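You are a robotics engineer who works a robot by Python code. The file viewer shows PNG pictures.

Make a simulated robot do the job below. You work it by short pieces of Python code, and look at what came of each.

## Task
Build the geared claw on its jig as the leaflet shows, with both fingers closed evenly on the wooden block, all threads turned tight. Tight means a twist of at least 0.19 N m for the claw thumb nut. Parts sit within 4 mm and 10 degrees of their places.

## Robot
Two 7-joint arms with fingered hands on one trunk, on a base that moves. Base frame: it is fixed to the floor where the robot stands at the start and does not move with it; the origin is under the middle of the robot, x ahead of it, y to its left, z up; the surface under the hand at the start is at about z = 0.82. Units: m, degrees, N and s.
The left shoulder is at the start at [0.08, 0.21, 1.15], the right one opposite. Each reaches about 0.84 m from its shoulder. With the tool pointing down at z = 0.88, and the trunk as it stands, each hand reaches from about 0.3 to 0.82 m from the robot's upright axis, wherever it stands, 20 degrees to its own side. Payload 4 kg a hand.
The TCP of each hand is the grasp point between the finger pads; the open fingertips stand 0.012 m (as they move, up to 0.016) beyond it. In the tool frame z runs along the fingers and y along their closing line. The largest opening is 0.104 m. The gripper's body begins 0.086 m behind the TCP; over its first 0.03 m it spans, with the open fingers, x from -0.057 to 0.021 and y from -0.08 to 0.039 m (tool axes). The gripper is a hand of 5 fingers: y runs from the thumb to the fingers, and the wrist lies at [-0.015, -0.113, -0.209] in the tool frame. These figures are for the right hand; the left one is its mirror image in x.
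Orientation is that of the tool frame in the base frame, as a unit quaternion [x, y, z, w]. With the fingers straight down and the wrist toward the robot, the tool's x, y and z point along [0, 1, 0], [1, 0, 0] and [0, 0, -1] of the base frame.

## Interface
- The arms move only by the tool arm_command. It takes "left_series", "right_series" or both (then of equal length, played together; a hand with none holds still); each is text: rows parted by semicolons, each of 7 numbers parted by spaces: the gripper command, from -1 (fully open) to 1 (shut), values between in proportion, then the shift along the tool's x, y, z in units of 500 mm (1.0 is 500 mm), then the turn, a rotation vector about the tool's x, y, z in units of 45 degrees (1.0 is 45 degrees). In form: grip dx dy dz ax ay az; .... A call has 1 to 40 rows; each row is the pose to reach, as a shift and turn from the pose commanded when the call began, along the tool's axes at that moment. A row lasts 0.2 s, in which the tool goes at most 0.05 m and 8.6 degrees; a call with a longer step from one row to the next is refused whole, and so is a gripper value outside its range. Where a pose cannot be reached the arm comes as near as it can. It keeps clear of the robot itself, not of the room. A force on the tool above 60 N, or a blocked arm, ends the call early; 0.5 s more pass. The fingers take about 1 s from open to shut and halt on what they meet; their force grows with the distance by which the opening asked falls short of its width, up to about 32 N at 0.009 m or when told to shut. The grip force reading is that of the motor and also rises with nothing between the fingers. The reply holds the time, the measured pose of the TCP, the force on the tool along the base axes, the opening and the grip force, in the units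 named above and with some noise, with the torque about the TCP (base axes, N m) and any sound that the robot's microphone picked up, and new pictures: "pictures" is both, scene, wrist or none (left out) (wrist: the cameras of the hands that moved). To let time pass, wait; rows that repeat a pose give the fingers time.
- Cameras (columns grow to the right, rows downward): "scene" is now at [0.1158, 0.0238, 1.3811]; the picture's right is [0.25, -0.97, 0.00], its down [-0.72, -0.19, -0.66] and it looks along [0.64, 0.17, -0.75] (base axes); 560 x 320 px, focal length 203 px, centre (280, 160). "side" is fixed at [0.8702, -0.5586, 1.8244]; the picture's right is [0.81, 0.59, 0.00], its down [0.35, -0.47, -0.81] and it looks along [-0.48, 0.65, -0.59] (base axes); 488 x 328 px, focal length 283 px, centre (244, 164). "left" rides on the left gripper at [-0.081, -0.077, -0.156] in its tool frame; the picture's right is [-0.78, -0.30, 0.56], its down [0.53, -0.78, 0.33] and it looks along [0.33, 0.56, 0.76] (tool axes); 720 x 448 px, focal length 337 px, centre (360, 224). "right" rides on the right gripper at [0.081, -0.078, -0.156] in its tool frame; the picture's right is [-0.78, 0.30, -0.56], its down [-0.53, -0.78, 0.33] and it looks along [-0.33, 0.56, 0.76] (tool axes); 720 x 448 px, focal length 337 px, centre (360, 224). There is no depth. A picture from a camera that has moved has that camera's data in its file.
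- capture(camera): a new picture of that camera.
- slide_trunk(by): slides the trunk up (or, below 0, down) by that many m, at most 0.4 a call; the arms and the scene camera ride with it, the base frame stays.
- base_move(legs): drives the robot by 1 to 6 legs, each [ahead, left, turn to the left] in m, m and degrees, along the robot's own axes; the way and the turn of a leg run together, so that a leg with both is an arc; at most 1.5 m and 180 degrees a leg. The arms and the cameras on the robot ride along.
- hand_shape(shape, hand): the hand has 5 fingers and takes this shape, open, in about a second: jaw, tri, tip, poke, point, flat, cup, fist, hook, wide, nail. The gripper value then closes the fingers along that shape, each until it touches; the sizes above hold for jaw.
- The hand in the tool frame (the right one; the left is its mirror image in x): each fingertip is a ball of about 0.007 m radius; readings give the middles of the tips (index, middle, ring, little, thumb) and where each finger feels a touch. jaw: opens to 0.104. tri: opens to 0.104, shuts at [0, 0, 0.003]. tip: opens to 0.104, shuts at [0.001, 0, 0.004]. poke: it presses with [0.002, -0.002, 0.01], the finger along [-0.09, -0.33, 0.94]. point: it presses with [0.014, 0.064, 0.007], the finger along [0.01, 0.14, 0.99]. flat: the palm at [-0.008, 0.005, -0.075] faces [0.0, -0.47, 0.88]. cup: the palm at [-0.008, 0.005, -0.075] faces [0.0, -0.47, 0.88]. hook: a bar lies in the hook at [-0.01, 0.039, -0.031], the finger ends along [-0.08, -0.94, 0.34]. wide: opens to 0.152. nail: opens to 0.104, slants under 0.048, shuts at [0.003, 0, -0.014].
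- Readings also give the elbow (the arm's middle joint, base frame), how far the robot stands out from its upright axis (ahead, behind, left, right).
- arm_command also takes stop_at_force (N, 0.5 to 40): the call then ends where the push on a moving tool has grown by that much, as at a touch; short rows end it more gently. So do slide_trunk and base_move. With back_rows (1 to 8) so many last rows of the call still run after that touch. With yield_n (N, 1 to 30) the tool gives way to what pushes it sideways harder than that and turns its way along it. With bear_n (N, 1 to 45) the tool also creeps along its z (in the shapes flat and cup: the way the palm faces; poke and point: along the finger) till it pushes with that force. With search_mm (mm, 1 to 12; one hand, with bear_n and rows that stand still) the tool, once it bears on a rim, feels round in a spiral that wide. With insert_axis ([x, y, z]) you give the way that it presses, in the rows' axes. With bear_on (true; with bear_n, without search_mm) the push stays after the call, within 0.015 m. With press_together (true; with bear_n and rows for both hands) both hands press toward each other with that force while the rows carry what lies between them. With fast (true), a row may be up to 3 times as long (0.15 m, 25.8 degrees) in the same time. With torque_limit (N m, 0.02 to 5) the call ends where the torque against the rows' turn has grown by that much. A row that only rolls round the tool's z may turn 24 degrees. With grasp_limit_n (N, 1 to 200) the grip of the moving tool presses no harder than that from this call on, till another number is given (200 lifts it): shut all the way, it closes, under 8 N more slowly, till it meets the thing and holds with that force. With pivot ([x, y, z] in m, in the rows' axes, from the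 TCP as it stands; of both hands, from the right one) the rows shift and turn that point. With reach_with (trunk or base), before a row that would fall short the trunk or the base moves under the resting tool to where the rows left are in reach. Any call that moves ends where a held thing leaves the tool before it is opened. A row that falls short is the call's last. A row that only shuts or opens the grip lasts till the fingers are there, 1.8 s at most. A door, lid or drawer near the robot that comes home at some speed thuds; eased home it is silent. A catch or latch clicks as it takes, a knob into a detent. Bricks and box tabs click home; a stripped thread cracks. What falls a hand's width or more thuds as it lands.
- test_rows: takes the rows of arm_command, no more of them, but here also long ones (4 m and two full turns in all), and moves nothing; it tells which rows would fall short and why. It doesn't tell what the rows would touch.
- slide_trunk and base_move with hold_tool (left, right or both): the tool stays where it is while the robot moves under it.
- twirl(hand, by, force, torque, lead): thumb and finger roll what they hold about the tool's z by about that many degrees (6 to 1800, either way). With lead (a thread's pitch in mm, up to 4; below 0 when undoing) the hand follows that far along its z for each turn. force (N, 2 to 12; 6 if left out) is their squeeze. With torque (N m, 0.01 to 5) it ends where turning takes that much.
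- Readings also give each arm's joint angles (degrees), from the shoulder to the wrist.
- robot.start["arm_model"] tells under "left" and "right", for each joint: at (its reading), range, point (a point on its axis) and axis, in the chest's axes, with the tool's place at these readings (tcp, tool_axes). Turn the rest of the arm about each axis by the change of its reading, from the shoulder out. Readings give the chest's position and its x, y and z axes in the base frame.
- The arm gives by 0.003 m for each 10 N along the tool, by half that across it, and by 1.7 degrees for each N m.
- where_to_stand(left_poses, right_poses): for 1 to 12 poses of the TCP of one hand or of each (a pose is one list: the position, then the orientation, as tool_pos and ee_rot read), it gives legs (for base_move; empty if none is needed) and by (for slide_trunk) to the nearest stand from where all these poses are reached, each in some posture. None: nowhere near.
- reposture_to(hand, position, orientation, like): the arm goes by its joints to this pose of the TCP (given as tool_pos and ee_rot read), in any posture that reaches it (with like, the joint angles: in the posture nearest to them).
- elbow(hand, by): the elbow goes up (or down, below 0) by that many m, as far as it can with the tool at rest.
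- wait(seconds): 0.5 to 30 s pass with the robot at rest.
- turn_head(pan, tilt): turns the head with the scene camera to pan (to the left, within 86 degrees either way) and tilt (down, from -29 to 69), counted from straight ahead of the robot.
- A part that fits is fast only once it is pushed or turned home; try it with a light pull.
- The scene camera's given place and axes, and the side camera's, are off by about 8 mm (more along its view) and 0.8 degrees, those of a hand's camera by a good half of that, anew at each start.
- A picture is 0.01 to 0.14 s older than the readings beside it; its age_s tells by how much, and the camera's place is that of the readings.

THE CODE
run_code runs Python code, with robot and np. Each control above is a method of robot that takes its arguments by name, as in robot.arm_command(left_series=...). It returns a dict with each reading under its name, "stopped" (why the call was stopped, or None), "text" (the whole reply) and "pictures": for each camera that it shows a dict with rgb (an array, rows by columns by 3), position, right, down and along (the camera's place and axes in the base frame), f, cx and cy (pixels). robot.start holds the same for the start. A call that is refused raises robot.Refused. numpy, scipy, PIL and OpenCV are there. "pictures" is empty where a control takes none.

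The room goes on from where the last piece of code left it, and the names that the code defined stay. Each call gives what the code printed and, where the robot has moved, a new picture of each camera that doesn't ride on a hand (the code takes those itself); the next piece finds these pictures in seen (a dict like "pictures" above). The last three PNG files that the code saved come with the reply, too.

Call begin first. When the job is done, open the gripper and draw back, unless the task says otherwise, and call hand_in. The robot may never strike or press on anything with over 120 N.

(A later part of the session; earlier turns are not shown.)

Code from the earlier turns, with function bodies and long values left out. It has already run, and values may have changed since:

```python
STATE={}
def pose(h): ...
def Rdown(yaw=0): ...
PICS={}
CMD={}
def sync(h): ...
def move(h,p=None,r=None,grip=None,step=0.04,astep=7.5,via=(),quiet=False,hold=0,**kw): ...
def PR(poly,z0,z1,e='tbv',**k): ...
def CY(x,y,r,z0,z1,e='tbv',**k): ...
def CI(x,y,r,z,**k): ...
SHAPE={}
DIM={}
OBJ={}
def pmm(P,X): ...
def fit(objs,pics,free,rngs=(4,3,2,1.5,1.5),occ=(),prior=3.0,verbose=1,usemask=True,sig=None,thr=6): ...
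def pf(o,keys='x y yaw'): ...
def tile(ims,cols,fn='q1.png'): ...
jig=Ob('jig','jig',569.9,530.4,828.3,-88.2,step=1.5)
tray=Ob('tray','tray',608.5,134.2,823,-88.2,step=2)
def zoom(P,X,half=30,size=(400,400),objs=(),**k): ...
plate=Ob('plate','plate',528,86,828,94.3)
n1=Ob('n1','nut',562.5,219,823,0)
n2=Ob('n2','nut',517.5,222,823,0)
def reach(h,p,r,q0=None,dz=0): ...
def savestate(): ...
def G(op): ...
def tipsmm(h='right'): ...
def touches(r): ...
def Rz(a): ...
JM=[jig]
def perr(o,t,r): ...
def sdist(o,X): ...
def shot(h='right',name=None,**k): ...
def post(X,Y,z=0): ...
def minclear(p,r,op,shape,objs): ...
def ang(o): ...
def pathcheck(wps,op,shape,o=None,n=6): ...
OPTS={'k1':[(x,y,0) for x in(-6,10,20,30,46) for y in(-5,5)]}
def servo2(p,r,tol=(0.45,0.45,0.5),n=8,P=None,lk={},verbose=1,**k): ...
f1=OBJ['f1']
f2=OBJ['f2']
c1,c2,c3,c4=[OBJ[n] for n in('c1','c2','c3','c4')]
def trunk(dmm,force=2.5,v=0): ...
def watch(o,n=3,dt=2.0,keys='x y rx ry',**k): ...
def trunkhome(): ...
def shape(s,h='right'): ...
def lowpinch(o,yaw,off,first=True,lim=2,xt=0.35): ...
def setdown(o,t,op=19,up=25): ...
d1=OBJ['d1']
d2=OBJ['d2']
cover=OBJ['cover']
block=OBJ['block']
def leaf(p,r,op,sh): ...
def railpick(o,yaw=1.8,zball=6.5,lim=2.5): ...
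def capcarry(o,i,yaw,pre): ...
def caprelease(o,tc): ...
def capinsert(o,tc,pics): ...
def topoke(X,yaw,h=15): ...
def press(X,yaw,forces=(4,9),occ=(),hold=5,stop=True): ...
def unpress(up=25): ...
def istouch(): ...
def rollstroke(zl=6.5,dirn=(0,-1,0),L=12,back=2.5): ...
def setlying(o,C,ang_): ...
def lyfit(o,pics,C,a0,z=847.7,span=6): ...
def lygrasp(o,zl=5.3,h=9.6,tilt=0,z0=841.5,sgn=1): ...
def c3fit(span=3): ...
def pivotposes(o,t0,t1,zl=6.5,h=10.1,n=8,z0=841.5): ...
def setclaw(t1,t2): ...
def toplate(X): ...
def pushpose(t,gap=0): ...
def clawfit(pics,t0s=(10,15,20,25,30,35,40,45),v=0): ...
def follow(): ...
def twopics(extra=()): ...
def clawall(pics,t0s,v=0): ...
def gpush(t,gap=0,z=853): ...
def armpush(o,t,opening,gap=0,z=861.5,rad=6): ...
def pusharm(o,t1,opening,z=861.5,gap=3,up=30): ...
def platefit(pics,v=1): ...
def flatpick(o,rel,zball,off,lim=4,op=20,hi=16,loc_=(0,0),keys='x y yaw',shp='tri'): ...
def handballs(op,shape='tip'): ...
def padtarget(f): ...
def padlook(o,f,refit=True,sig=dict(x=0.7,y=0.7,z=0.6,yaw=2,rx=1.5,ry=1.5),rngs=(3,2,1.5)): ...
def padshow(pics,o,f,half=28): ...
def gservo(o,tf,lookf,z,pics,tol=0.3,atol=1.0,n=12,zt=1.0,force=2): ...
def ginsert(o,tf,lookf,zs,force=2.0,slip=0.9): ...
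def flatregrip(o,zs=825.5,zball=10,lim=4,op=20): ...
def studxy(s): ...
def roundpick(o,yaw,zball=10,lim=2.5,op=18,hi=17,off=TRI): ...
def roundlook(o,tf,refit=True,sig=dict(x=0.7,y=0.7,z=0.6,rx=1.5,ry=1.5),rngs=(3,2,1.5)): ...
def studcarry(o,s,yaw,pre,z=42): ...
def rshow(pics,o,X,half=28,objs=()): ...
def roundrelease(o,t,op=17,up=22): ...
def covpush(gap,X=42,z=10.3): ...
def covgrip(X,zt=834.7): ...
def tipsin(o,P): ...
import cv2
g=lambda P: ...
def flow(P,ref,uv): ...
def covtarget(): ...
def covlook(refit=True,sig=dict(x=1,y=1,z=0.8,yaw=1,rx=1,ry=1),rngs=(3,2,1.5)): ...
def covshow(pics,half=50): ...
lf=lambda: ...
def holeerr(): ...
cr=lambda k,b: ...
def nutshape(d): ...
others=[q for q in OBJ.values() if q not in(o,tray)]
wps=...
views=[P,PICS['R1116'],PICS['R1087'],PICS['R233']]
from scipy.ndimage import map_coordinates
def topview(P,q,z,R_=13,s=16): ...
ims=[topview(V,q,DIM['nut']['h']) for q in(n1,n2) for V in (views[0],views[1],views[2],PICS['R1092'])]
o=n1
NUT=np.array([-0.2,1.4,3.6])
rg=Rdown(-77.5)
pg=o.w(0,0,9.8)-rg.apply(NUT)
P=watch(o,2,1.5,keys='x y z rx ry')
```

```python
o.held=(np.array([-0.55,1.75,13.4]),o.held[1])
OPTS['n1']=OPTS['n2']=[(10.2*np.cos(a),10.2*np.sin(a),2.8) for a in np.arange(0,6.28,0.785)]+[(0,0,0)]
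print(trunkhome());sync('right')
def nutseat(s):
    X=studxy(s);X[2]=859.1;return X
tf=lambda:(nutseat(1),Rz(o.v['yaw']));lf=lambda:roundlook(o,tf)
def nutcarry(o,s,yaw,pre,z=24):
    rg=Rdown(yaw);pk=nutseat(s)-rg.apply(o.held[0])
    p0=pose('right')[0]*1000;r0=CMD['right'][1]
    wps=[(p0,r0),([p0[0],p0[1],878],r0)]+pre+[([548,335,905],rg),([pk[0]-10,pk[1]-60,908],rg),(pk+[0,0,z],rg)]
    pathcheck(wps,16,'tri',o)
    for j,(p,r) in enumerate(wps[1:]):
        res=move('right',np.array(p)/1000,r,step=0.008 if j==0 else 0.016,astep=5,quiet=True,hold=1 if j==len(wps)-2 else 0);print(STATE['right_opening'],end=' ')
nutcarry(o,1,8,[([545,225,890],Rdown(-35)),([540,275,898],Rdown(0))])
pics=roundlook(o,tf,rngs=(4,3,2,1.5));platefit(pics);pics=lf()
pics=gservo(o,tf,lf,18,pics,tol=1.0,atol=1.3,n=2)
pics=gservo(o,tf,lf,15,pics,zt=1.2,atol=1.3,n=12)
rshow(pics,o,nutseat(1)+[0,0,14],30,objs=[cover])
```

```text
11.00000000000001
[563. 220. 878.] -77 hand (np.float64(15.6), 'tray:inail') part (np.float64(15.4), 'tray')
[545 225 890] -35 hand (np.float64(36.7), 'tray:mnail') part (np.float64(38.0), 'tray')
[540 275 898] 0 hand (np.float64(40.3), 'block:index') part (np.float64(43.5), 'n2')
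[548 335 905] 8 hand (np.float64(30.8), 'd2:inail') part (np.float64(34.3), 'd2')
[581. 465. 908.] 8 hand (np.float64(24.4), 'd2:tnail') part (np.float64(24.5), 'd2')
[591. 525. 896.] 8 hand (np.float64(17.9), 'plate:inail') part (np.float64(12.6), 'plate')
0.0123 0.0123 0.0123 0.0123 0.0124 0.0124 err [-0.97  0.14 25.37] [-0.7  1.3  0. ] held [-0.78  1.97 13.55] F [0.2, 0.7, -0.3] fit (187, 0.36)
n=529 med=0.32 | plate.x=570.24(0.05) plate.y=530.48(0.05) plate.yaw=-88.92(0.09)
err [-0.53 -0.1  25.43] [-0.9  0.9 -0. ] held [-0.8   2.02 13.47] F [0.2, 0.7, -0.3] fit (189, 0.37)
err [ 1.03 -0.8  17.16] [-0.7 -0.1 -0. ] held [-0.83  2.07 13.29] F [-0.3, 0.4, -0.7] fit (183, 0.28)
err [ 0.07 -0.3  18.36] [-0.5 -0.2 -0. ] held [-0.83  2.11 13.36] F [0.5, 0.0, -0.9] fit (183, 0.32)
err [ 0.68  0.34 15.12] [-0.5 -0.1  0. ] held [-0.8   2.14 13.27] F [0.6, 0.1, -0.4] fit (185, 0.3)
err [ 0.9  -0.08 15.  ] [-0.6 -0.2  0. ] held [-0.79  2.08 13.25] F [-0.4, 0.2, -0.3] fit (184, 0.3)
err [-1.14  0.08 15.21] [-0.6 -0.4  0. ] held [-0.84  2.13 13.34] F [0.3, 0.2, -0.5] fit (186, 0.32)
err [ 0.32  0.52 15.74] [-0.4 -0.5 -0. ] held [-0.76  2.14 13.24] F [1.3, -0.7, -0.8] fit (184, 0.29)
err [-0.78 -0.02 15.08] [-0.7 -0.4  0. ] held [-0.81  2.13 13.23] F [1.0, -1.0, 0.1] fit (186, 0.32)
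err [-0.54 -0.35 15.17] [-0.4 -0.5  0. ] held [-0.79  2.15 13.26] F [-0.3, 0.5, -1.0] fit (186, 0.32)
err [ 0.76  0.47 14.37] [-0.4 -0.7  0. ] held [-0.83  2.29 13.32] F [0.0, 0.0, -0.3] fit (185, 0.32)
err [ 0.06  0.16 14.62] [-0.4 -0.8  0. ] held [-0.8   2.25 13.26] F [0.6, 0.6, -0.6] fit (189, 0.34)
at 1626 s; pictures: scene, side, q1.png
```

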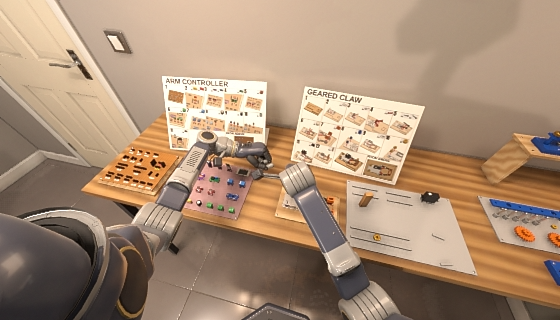

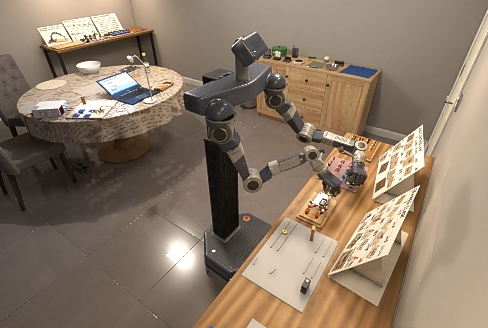

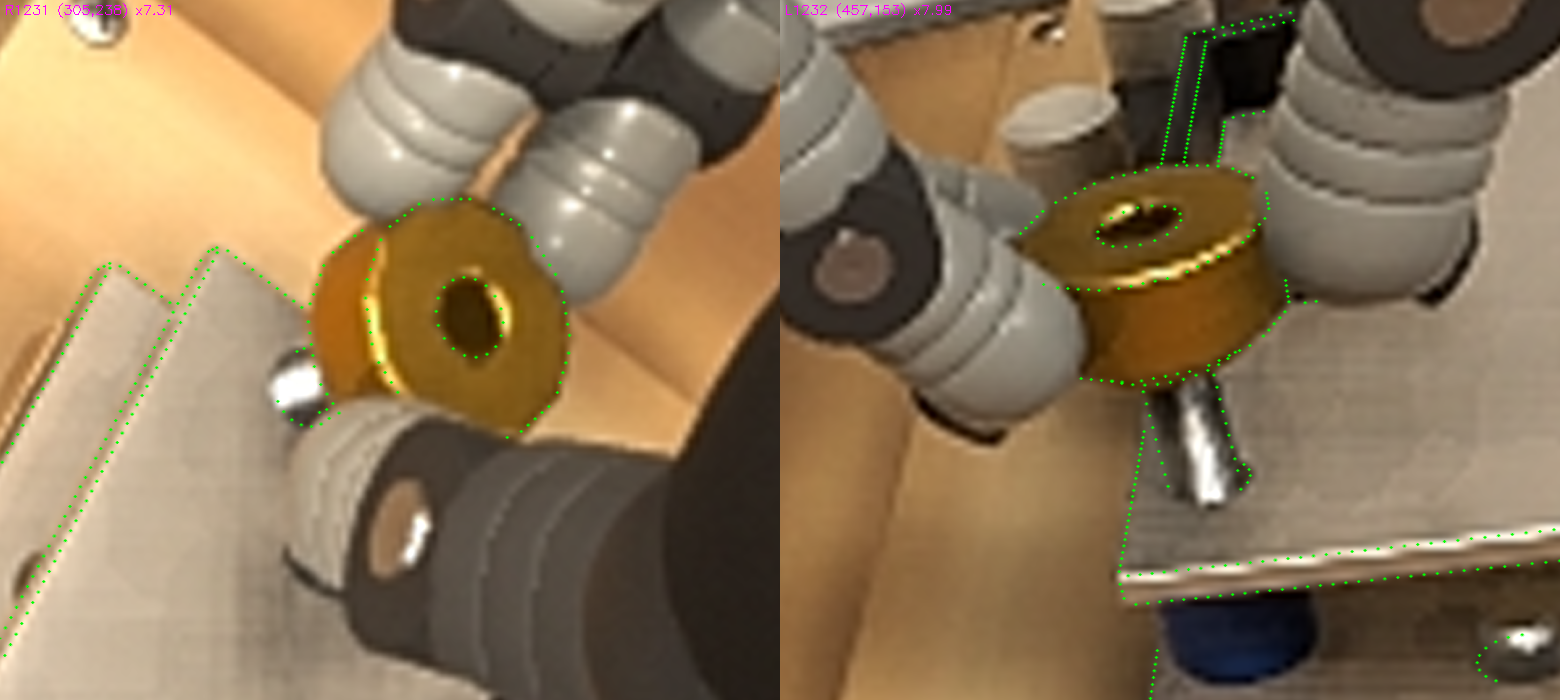

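```python
h0=o.held[0][2]
for i in range(9):
    r=trunk(-1.5,2.0,1);pics=lf();w=robot.wait(seconds=0.5);print('   ',w['right_force'],touches(w)[1:] ,touches(r)[1:])
    if r.get('stopped') or h0-o.held[0][2]>0.7 or perr(o,*tf())[0][2]<1.5: break
rshow(pics,o,nutseat(1)+[0,0,12],30,objs=[cover])
```

```text
[] F [0.2, 0.3, 0.1]
err [ 0.48 -0.14 13.72] [-0.5 -0.7  0. ] held [-0.8   2.25 13.26] F [0.2, 0.3, 0.1] fit (187, 0.32)
    [-0.2, -0.3, 0.3] [] []
[] F [-1.5, 0.6, -0.1]
err [ 0.75  0.17 12.25] [-0.6 -0.6 -0. ] held [-0.83  2.21 13.22] F [-1.5, 0.6, -0.1] fit (184, 0.3)
    [-0.1, 0.6, 0.0] [] []
[] F [-0.3, 0.6, 0.0]
err [ 0.39  0.03 10.15] [-0.5 -0.7  0. ] held [-0.83  2.18 13.28] F [-0.3, 0.6, 0.0] fit (185, 0.31)
    [-0.1, 0.1, 0.1] [] []
[] F [-1.0, -1.3, -0.1]
err [0.5  0.06 9.5 ] [-0.7 -0.7 -0. ] held [-0.89  2.13 13.19] F [-1.0, -1.3, -0.1] fit (183, 0.28)
    [-0.3, -0.5, -0.7] [] []
[] F [0.1, 0.4, 0.1]
err [-0.03 -0.49  7.69] [-0.4 -0.9  0. ] held [-0.83  2.2  13.27] F [0.1, 0.4, 0.1] fit (179, 0.3)
    [-0.1, 0.2, 0.6] [] []
[] F [-0.5, 0.6, -0.6]
err [ 0.37 -0.15  6.49] [-0.4 -0.7  0. ] held [-0.77  2.06 13.1 ] F [-0.5, 0.6, -0.6] fit (181, 0.3)
    [0.7, 0.8, -0.2] [] []
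[] F [-0.8, -0.2, -1.0]
err [-0.17 -0.11  4.28] [-2.  -1.1 -0. ] held [-0.93  2.1  13.29] F [-0.8, -0.2, -1.0] fit (180, 0.3)
    [-0.3, -0.1, -1.0] [] []
[] F [-0.2, 0.9, 0.6]
err [-0.11 -0.06  3.88] [-2.5 -1.4  0. ] held [-0.86  2.04 12.76] F [-0.2, 0.9, 0.6] fit (183, 0.26)
    [-0.5, 1.2, 0.3] [] []
['stopped: the force on the tool changed by as much as was asked; the commanded pose is now the measured one'] F [0.0, 1.4, 0.4]
err [ 0.09 -0.12  3.72] [-2.5 -1.6  0. ] held [-0.82  2.1  12.74] F [0.0, 1.4, 0.4] fit (185, 0.27)
    [0.3, 1.6, 1.6] [] []
at 1637 s; pictures: scene, side, q1.png
```

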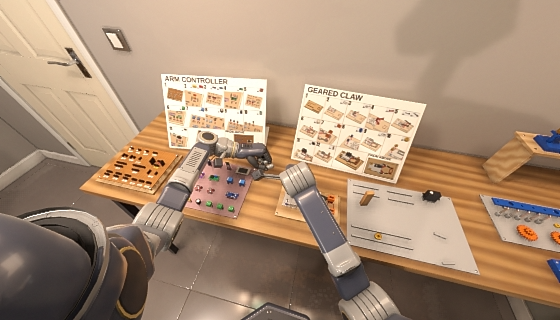

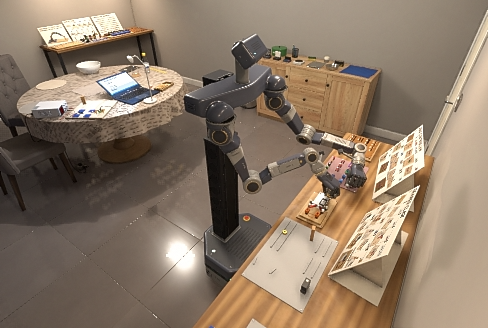

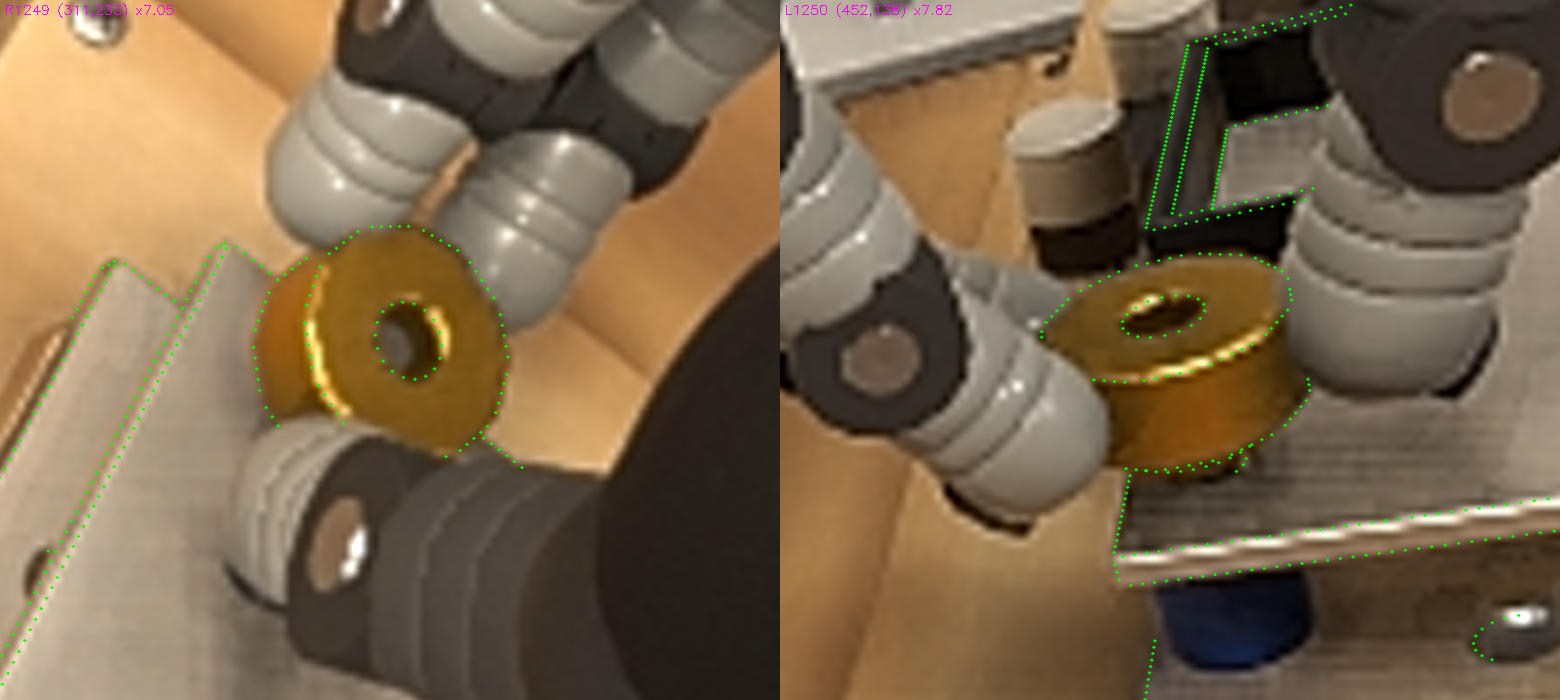

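```python
r=move('right',grip=G(25),hold=2,quiet=True);print(touches(r));print(trunkhome());sync('right')
move('right',CMD['right'][0]+[0,0,0.022],step=0.006,hold=1,quiet=True)
JM.append(n1)
r=shape('tip');print(tipsmm())
r=move('right',grip=G(27),hold=2,quiet=True);print(tipsmm())
def nutmeas(o,s,v=1,keys='x y z rx ry'):
    mv=[q for q in JM if q not in(jig,plate)]
    P=shot(occ=mv,verbose=0,marks=[jig,tray]);Q=shot('left',occ=mv,verbose=0,marks=[jig,tray]);pics=[P,Q]
    fit([plate],pics,pf(plate,'x y yaw'),occ=mv,thr=4,rngs=(2,1.5,1.5),verbose=0)
    fit([cover],pics,pf(cover,'x y z yaw rx ry'),occ=[q for q in JM if q is not cover],thr=3,rngs=(2,1.5,1.5),verbose=0)
    res=fit([o],pics,pf(o,keys),occ=[q for q in JM if q is not o],thr=3,rngs=(3,2,1.5),verbose=0,sig=dict(x=1,y=1,z=1.5,rx=2,ry=2))
    gap=o.v['z']-cover.w(0,s*22,3)[2]
    if v: print('nut gap %.2f'%gap,'xy',np.round((o.w(0,0,0)-studxy(s))[:2],2),'tilt %.1f %.1f'%(o.v['rx'],o.v['ry']),'fit',res[0],round(float(res[1]),2),'| cover z %.2f rx %.2f ry %.2f yaw %.2f plate yaw %.2f'%(cover.v['z'],cover.v['rx'],cover.v['ry'],cover.v['yaw'],plate.v['yaw']))
    return pics
pics=nutmeas(n1,1)
rshow(pics,o,nutseat(1)+[0,0,8],25,objs=[cover])
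```

```text
[]
10.000000000000009
[[1.8, 58.0, 1.5], [-8.8, -3.1, -44.2], [-0.3, -58.7, 1.9]]
[[0.8, 19.6, 3.5], [-9.2, -4.5, -47.0], [0.6, -22.1, 3.1]]
nut gap 3.52 xy [-0.23 -0.03] tilt -2.8 -1.3 fit 216 0.22 | cover z 856.48 rx 0.67 ry 0.07 yaw -89.19 plate yaw -89.27
at 1644 s; pictures: scene, side, q1.png
```

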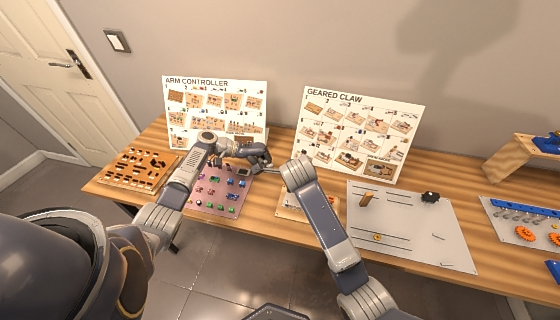

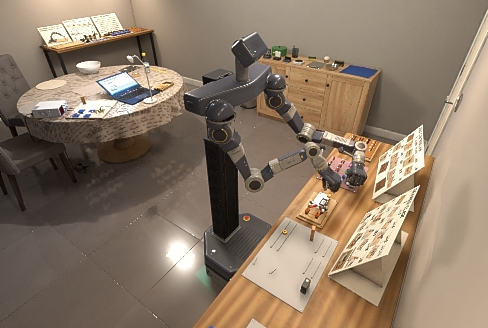

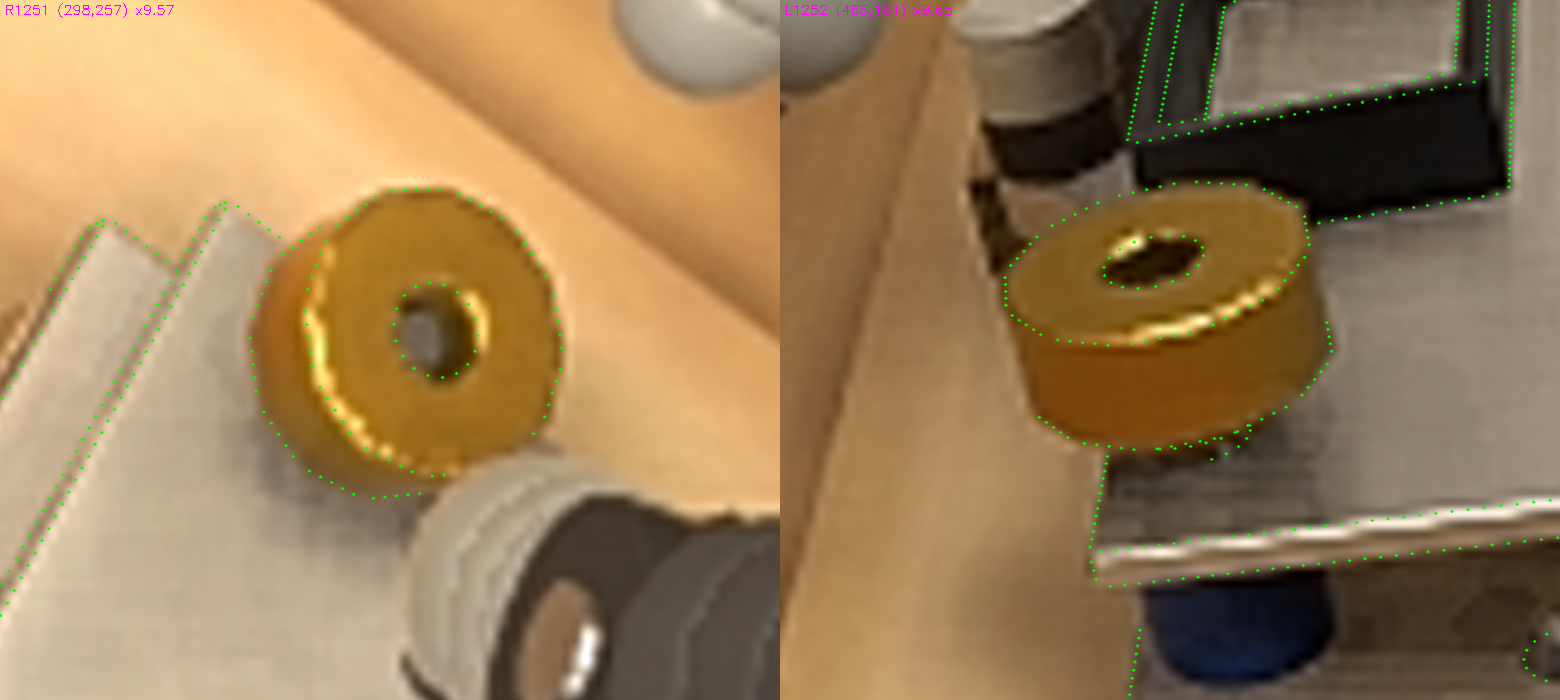

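```python
def nutgo(o,s,yaw,zb=8.0,hi=14,off=np.array([0.5,0.0,3.5])):
    rg=Rdown(yaw);X=studxy(s);X[2]=o.v['z']+zb;pg=X-rg.apply(off)
    print('clear',minclear(pg,rg,27,'tip',[q for q in JM if q is not o]))
    lk=dict(occ=[q for q in JM if q not in(jig,plate)],marks=[jig,tray,plate])
    P=servo2(pg+[0,0,hi],rg,tol=(0.5,0.5,1.5),lk=lk,step=0.004)
    r=trunk(pg[2]-P['vp'][2]*1000,2.5,1);P=shot(verbose=0,**lk);print('at',np.round(P['vp']*1000-pg,2),touches(robot.wait(seconds=0.5)))
    return P
def tw(by,**k):
    r=robot.twirl(hand='right',by=by,**k);STATE.update({k_:v_ for k_,v_ in r.items() if k_.startswith(('left','right'))});sync('right')
    print([l for l in r['text'].split('\n') if not l.startswith(('left_','chest','head','robot x','stands','trunk','right_elbow','right_joint','right_shape'))]);return r
P=nutgo(n1,1,8)
r=tw(180,force=4,torque=0.06,lead=1.0)
pics=nutmeas(n1,1)
rshow(pics,o,nutseat(1)+[0,0,8],25,objs=[cover])
```

```text
clear (np.float64(2.2), 'cover:tnail')
servo2 5 err [-0.36 -0.39  0.4 ] [-0.12  0.    0.17] F [-0.3, 0.5, 1.0]
[] F [-0.4, 0.9, -0.4]
at [-0.32 -0.03  0.58] []
['clock: 1665.4', 'right_tool_pos: [0.5924, 0.5244, 0.8727]', 'right_ee_rot: [0.655, 0.756, -0.002, 0.001]', 'right_force: [0.5, 0.3, 0.7]', 'right_mean force: [0.19, -0.06, -0.03]', 'right_ft_torque: [0.02, -0.01, -0.02]', 'right_opening: 0.0242', 'right_grasp_force: 0.1', 'right_fingertips: [[0.005, 0.0193, 0.0048], [-0.0089, -0.0028, -0.0458], [-0.0247, -0.0068, -0.0534], [-0.0363, -0.0073, -0.0604], [-0.0045, -0.0196, 0.0034]]', 'fingers rolled: 181.0', 'strokes: 6']
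nut gap 2.87 xy [-0.17  0.02] tilt -2.7 -1.9 fit 228 0.27 | cover z 856.58 rx 0.73 ry 0.14 yaw -89.00 plate yaw -89.33
at 1665 s; pictures: scene, side, q1.png
```

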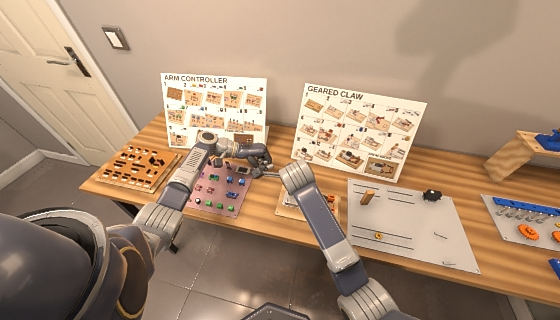

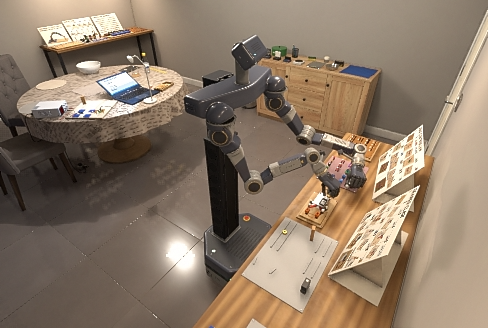

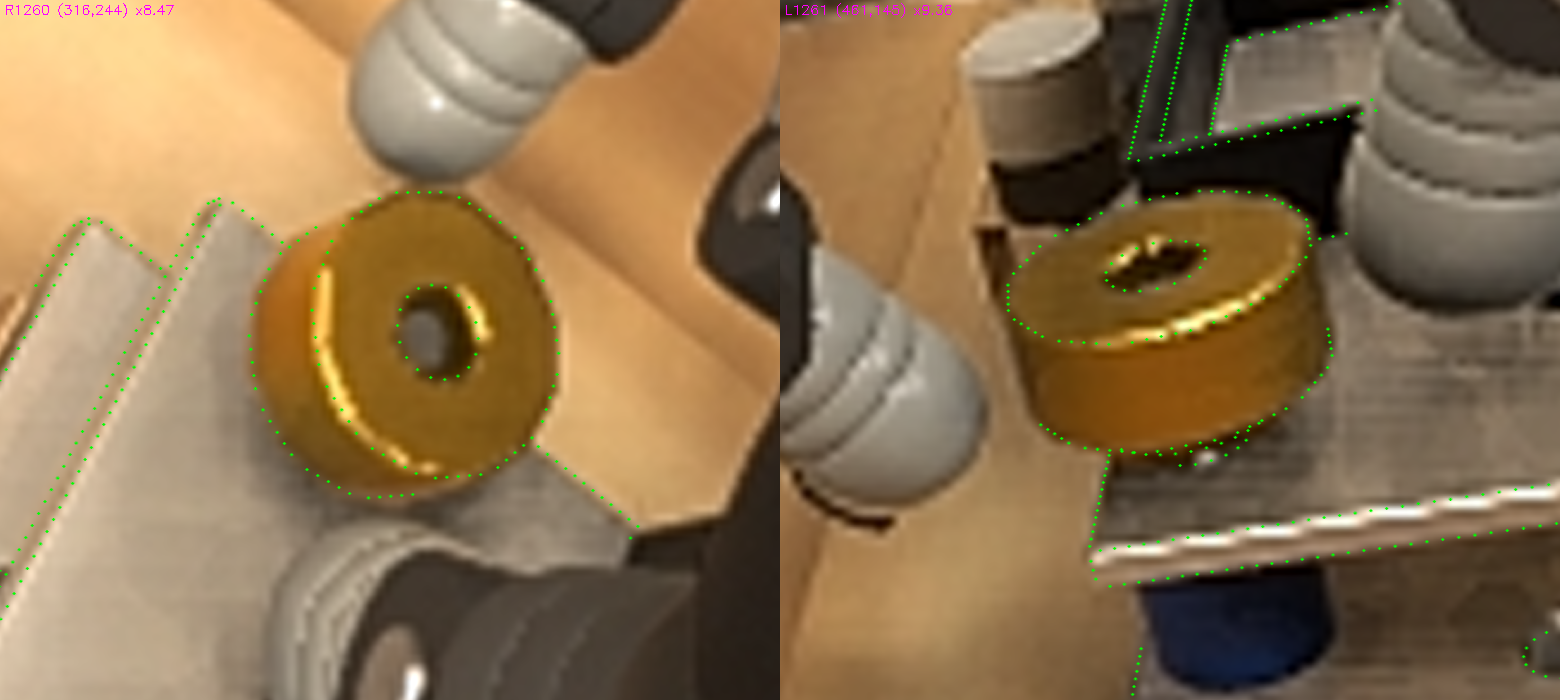

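```python
r=tw(360,force=4,torque=0.06,lead=1.0)
pics=nutmeas(n1,1)
if 'stopped' not in r['text']:
    r=tw(360,force=4,torque=0.06,lead=0.5)
    pics=nutmeas(n1,1)
rshow(pics,o,nutseat(1)+[0,0,8],25,objs=[cover])
```

```text
['clock: 1685.9', 'right_tool_pos: [0.592, 0.5237, 0.8727]', 'right_ee_rot: [0.655, 0.756, -0.001, 0.0]', 'right_force: [0.0, 0.8, -1.0]', 'right_mean force: [-0.01, -0.17, 0.07]', 'right_ft_torque: [0.0, 0.04, 0.03]', 'right_opening: 0.0241', 'right_grasp_force: 0.0', 'right_fingertips: [[0.005, 0.0193, 0.0048], [-0.0075, -0.0028, -0.0455], [-0.0251, -0.0062, -0.0548], [-0.0372, -0.0079, -0.0622], [-0.0045, -0.0196, 0.0034]]', 'fingers rolled: 360.0', 'strokes: 9']
nut gap 1.48 xy [-0.39  0.22] tilt -1.1 -0.2 fit 227 0.26 | cover z 856.62 rx 0.71 ry 0.09 yaw -89.21 plate yaw -89.76
['clock: 1706.4', 'right_tool_pos: [0.5921, 0.5239, 0.8723]', 'right_ee_rot: [0.655, 0.756, -0.001, 0.0]', 'right_force: [-0.5, -0.3, 0.3]', 'right_mean force: [-0.32, -0.04, 0.31]', 'right_ft_torque: [0.0, -0.03, -0.02]', 'right_opening: 0.0212', 'right_grasp_force: 0.1', 'right_fingertips: [[0.0049, 0.0177, 0.004], [-0.0095, -0.0031, -0.0471], [-0.0252, -0.0081, -0.0548], [-0.0358, -0.0075, -0.062], [-0.0047, -0.0187, 0.0031]]', 'fingers rolled: 357.0', 'strokes: 9']
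nut gap 0.23 xy [-0.42  0.35] tilt -0.2 1.2 fit 220 0.26 | cover z 856.58 rx 0.68 ry 0.14 yaw -89.37 plate yaw -89.85
at 1706 s; pictures: scene, side, q1.png
```

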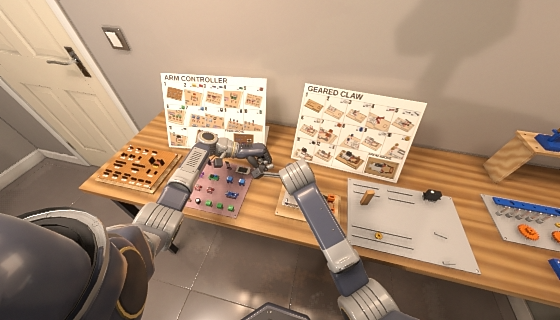

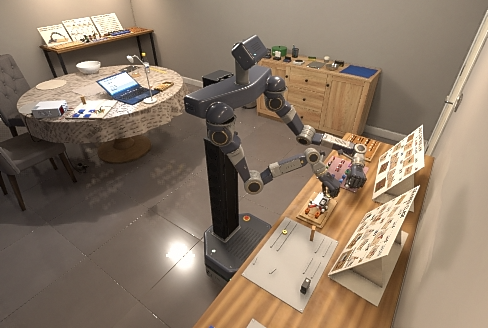

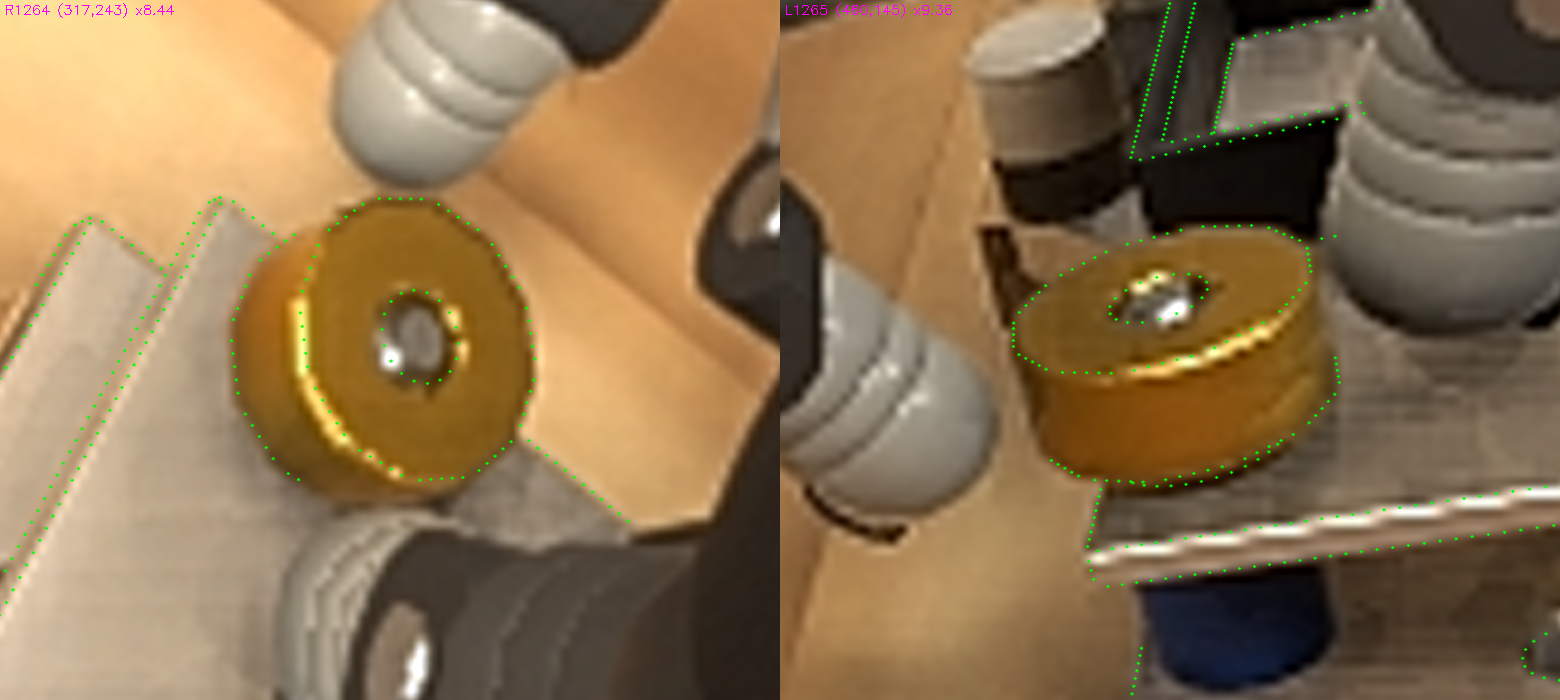

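```python
r=tw(270,force=5,torque=0.06)
pics=nutmeas(n1,1)
rshow(pics,o,nutseat(1)+[0,0,8],25,objs=[cover])
```

```text
['clock: 1747.9', 'right_tool_pos: [0.6064, 0.5175, 0.8831]', 'right_ee_rot: [0.528, 0.849, 0.007, 0.01]', 'right_force: [-1.3, -0.6, -0.3]', 'right_ft_torque: [-0.02, 0.02, 0.01]', 'right_opening: 0.0361', 'right_grasp_force: 0.1', 'right_fingertips: [[0.0001, 0.0251, 0.0042], [-0.0077, -0.0035, -0.0472], [-0.0248, -0.007, -0.056], [-0.0358, -0.0075, -0.062], [-0.0006, -0.0262, 0.0025]]', 'fingers rolled: 115.0', 'strokes: 3', 'stopped: it turns too hard, or the strokes slip, at about 0.00 N m']
nut gap 0.43 xy [-0.38  0.69] tilt 0.0 -0.0 fit 223 0.3 | cover z 856.19 rx 0.40 ry 0.36 yaw -88.44 plate yaw -88.59
at 1748 s; pictures: scene, side, q1.png
```

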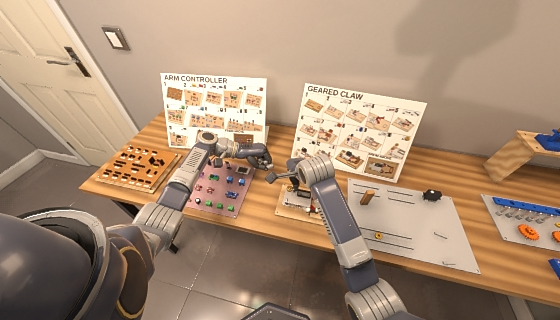

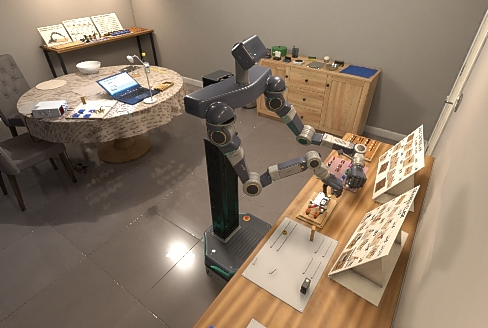

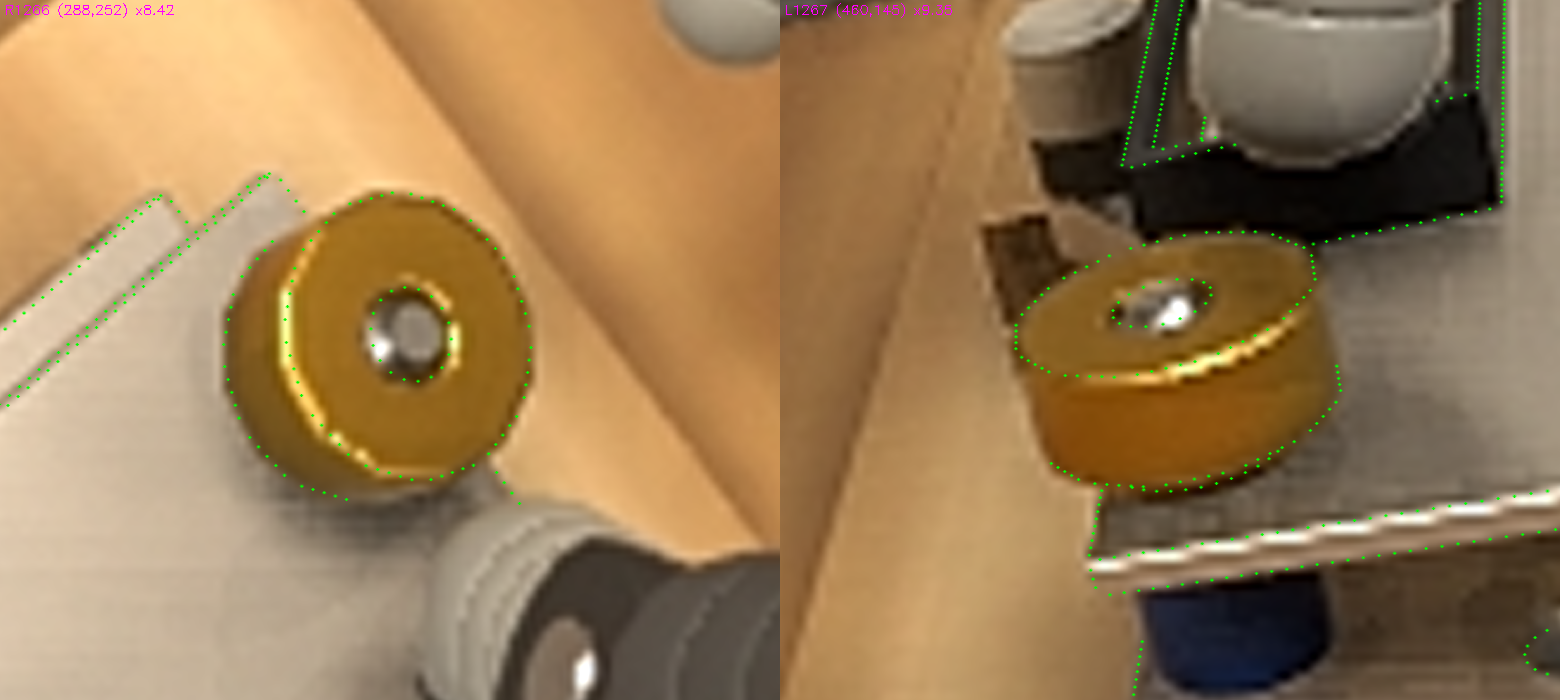

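```python
print(trunkhome());sync('right')
move('right',[0.585,0.45,0.915],Rdown(5),step=0.015,hold=1,quiet=True)
pics=nutmeas(n1,1)
mv=[q for q in JM if q not in(jig,plate)]
sv0={q.name:dict(q.v) for q in JM}
for q in (f1,f2,d1,d2): fit([q],pics,pf(q,'x y yaw'),occ=[x for x in JM if x is not q],thr=3,rngs=(5,3,2,1.5),verbose=0)
for q in (c1,c2,c3,c4): fit([q],pics,pf(q,'x y z'),occ=[x for x in JM if x is not q],thr=3,rngs=(5,3,2,1.5),verbose=0)
for q in (f1,f2,d1,d2,c1,c2,c3,c4): print(q.name,np.round([q.v[k]-sv0[q.name][k] for k in('x','y','z','yaw')],2))
tile([zoom(Q,post(70,0,0)*[1,1,0]+[0,0,850],100,(780,700),objs=[plate,cover,n1,f1,f2,d1,d2,c1,c2,c3,c4],occ=JM,usemask=True) for Q in pics],2)
```

```text
14.000000000000012
nut gap 0.30 xy [-0.23  0.21] tilt -1.1 -1.8 fit 225 0.31 | cover z 856.09 rx 0.42 ry 0.31 yaw -88.46 plate yaw -88.50
f1 [-4.37 -1.85  0.    3.34]
f2 [ 0.74 -0.23  0.    2.54]
d1 [-1.06 -2.97  0.   -2.44]
d2 [0.04 0.32 0.   0.41]
c1 [ 2.69 -0.73 -0.05  0.  ]
c2 [-3.62 -3.64 -0.12  0.  ]
c3 [ 1.18 -0.45  0.03  0.  ]
c4 [-2.52 -2.9  -0.01  0.  ]
at 1751 s; pictures: scene, side, q1.png
```

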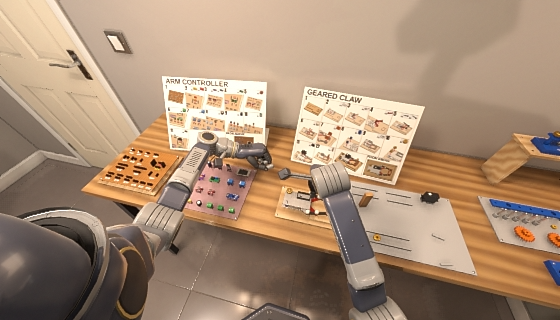

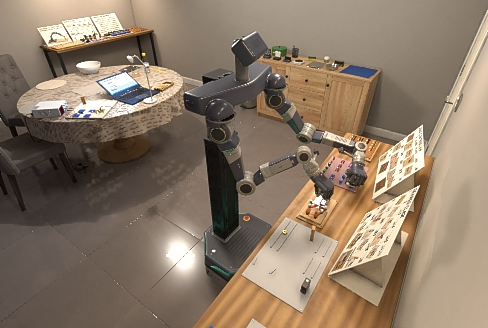

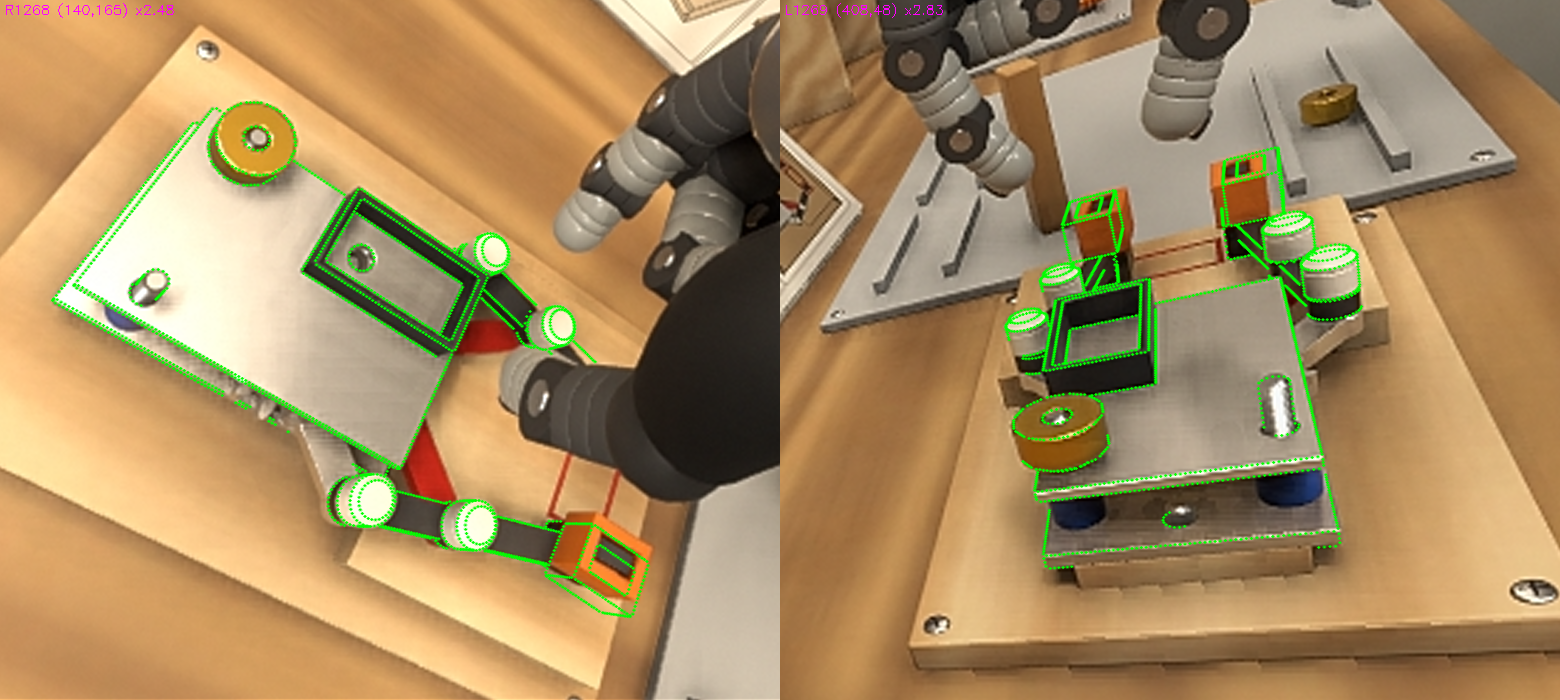

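```python
savestate()
o=n2;TIPO=np.array([0.5,0.2,3.5]);others=[q for q in OBJ.values() if q not in(o,tray)]
for yw in (-79,-83,-86,-89):
    rg=Rdown(yw);pg=o.w(0,0,9.9)-rg.apply(TIPO);B,nm=handballs(24,'tip');dd=sdist(tray,pg+rg.apply(B[:,:3]))-B[:,3]
    print(yw,{n:round(float(min(d for d,m in zip(dd,nm) if m==n)),1) for n in('index','thumb','inail','tnail')},reach('right',pg/1000,rg))
rg=Rdown(-85);pg=o.w(0,0,9.9)-rg.apply(TIPO)
wps=[(pose('right')[0]*1000,CMD['right'][1]),([545,330,915],Rdown(-20)),([525,250,900],Rdown(-65)),(pg+[0,0,25],rg)]
pathcheck(wps,30,'tip')
for j,(p,r_) in enumerate(wps[1:]): move('right',np.array(p)/1000,r_,step=0.025 if j<2 else 0.012,quiet=True,hold=1 if j==2 else 0,grip=G(25))
print(tipsmm())
P=servo2(pg+[0,0,18],rg,tol=(1,1,1.5),lk=dict(occ=[o]),step=0.006)
fit([o],[P],pf(o,'x y'),thr=3,rngs=(3,2,1.5),occ=[tray])
tile([zoom(P,o.w(0,0,7),30,(700,640),objs=[o,tray],usemask=True)],1)
```

```text
-79 {'index': 3.1, 'thumb': -0.4, 'inail': 0.5, 'tnail': 0.8} 31
-83 {'index': 3.1, 'thumb': 0.8, 'inail': 0.5, 'tnail': 0.8} 33
-86 {'index': 3.1, 'thumb': 1.7, 'inail': 0.5, 'tnail': 0.8} 35
-89 {'index': 3.0, 'thumb': 2.6, 'inail': 0.5, 'tnail': 0.8} 36
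[545 330 915] -20 hand (np.float64(33.7), 'd1:inail') part (99, '')
[525 250 900] -65 hand (np.float64(46.1), 'd2:tnail') part (99, '')
[517. 223. 864.] -85 hand (np.float64(19.0), 'n2:index') part (99, '')
[[1.2, 20.2, 3.6], [-7.7, -4.5, -46.6], [0.2, -20.4, 2.9]]
servo2 1 err [-0.48  0.23 -0.58] [-0.05 -0.12  0.12] F [-0.5, 0.3, 0.2]
n=95 med=0.27 | n2.x=517.25(0.12) n2.y=222.73(0.12)
at 1757 s; pictures: scene, side, q1.png
```

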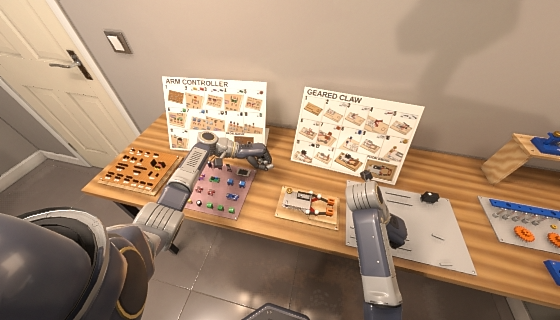

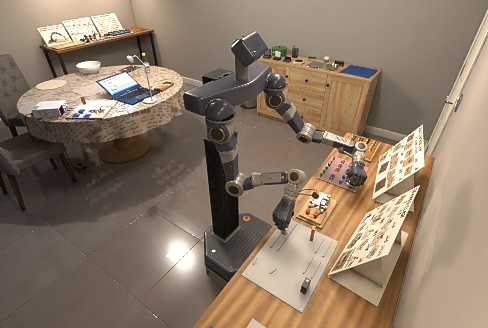

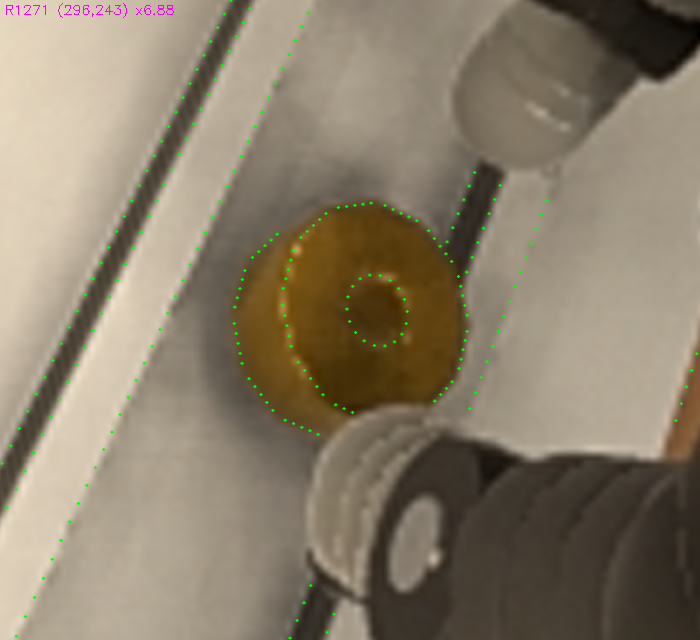

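```python
P=roundpick(o,-84,zball=9.9,lim=2.5,op=24.5,hi=14,off=TIPO)
P=watch(o,2,1.0,keys='x y z rx ry');print(touches(robot.wait(seconds=0.5)),o.v['z'])
tile([zoom(P,o.w(0,0,7),25,(700,640),objs=[o],usemask=True)],1)
```

```text
servo2 1 err [ 0.04 -0.17  0.09] [-0.07 -0.08 -0.39] F [0.5, 0.3, -0.4]
['stopped: the force on the tool changed by as much as was asked; the commanded pose is now the measured one'] F [0.6, -0.5, -0.3]
before pinch [ 0.55  0.63 13.5 ] ['right_touch: [-, -, -, -, [0.0032, -0.0242, 0.0129]]']
R t=1762 p=[0.5169 0.2223 0.8406] yaw=-84.4 z=[ 0.004 -0.002 -1.   ] F=[1.4, -0.1, 1.1] T=[-0.03, -0.01, 0.04] op=0.0123 gf=2.4
[[0.2, 14.5, 5.4], [-8.8, -3.0, -51.8], [0.3, -16.4, 3.3]] ['right_touch: [[0.0012, 0.0126, 0.0066], -, -, -, [-0.0001, -0.0088, 0.0025]]']
loc R1275: edges 1316 (0.14) pts 0 (0.00) tool=[516.75 223.51 839.02] sd=[0.02 0.04 0.05] | -meas [-0.1  1.2 -1.6] [-0.03  0.12 -0.  ] | -cmd [-0.   1.2 -1.4] [-0.15  0.11 -0.  ]
n=78 med=0.40 | n2.x=517.55(0.12) n2.y=222.60(0.16)
in hand [ 0.68  0.95 13.73] x-axis angle -5.19 tilt [0.11 0.15]
0.0123 2.5 in hand [ 1.05  0.52 13.51] x-axis angle -5.19 tilt [0.47 3.04]
['right_touch: [[0.0003, 0.0107, 0.004], -, -, -, [-0.0001, -0.0092, 0.003]]']
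0.0123 2.5 in hand [ 1.11  0.22 13.28] x-axis angle -5.20 tilt [0.87 3.82]
0.0123 2.1 in hand [ 1.24  0.16 13.07] x-axis angle -5.19 tilt [0.6  3.65]
['right_touch: [[0.0001, 0.0106, 0.0058], -, -, -, [-0.0002, -0.0088, 0.0028]]'] 829.4568257891991
at 1767 s; pictures: scene, side, q1.png
```

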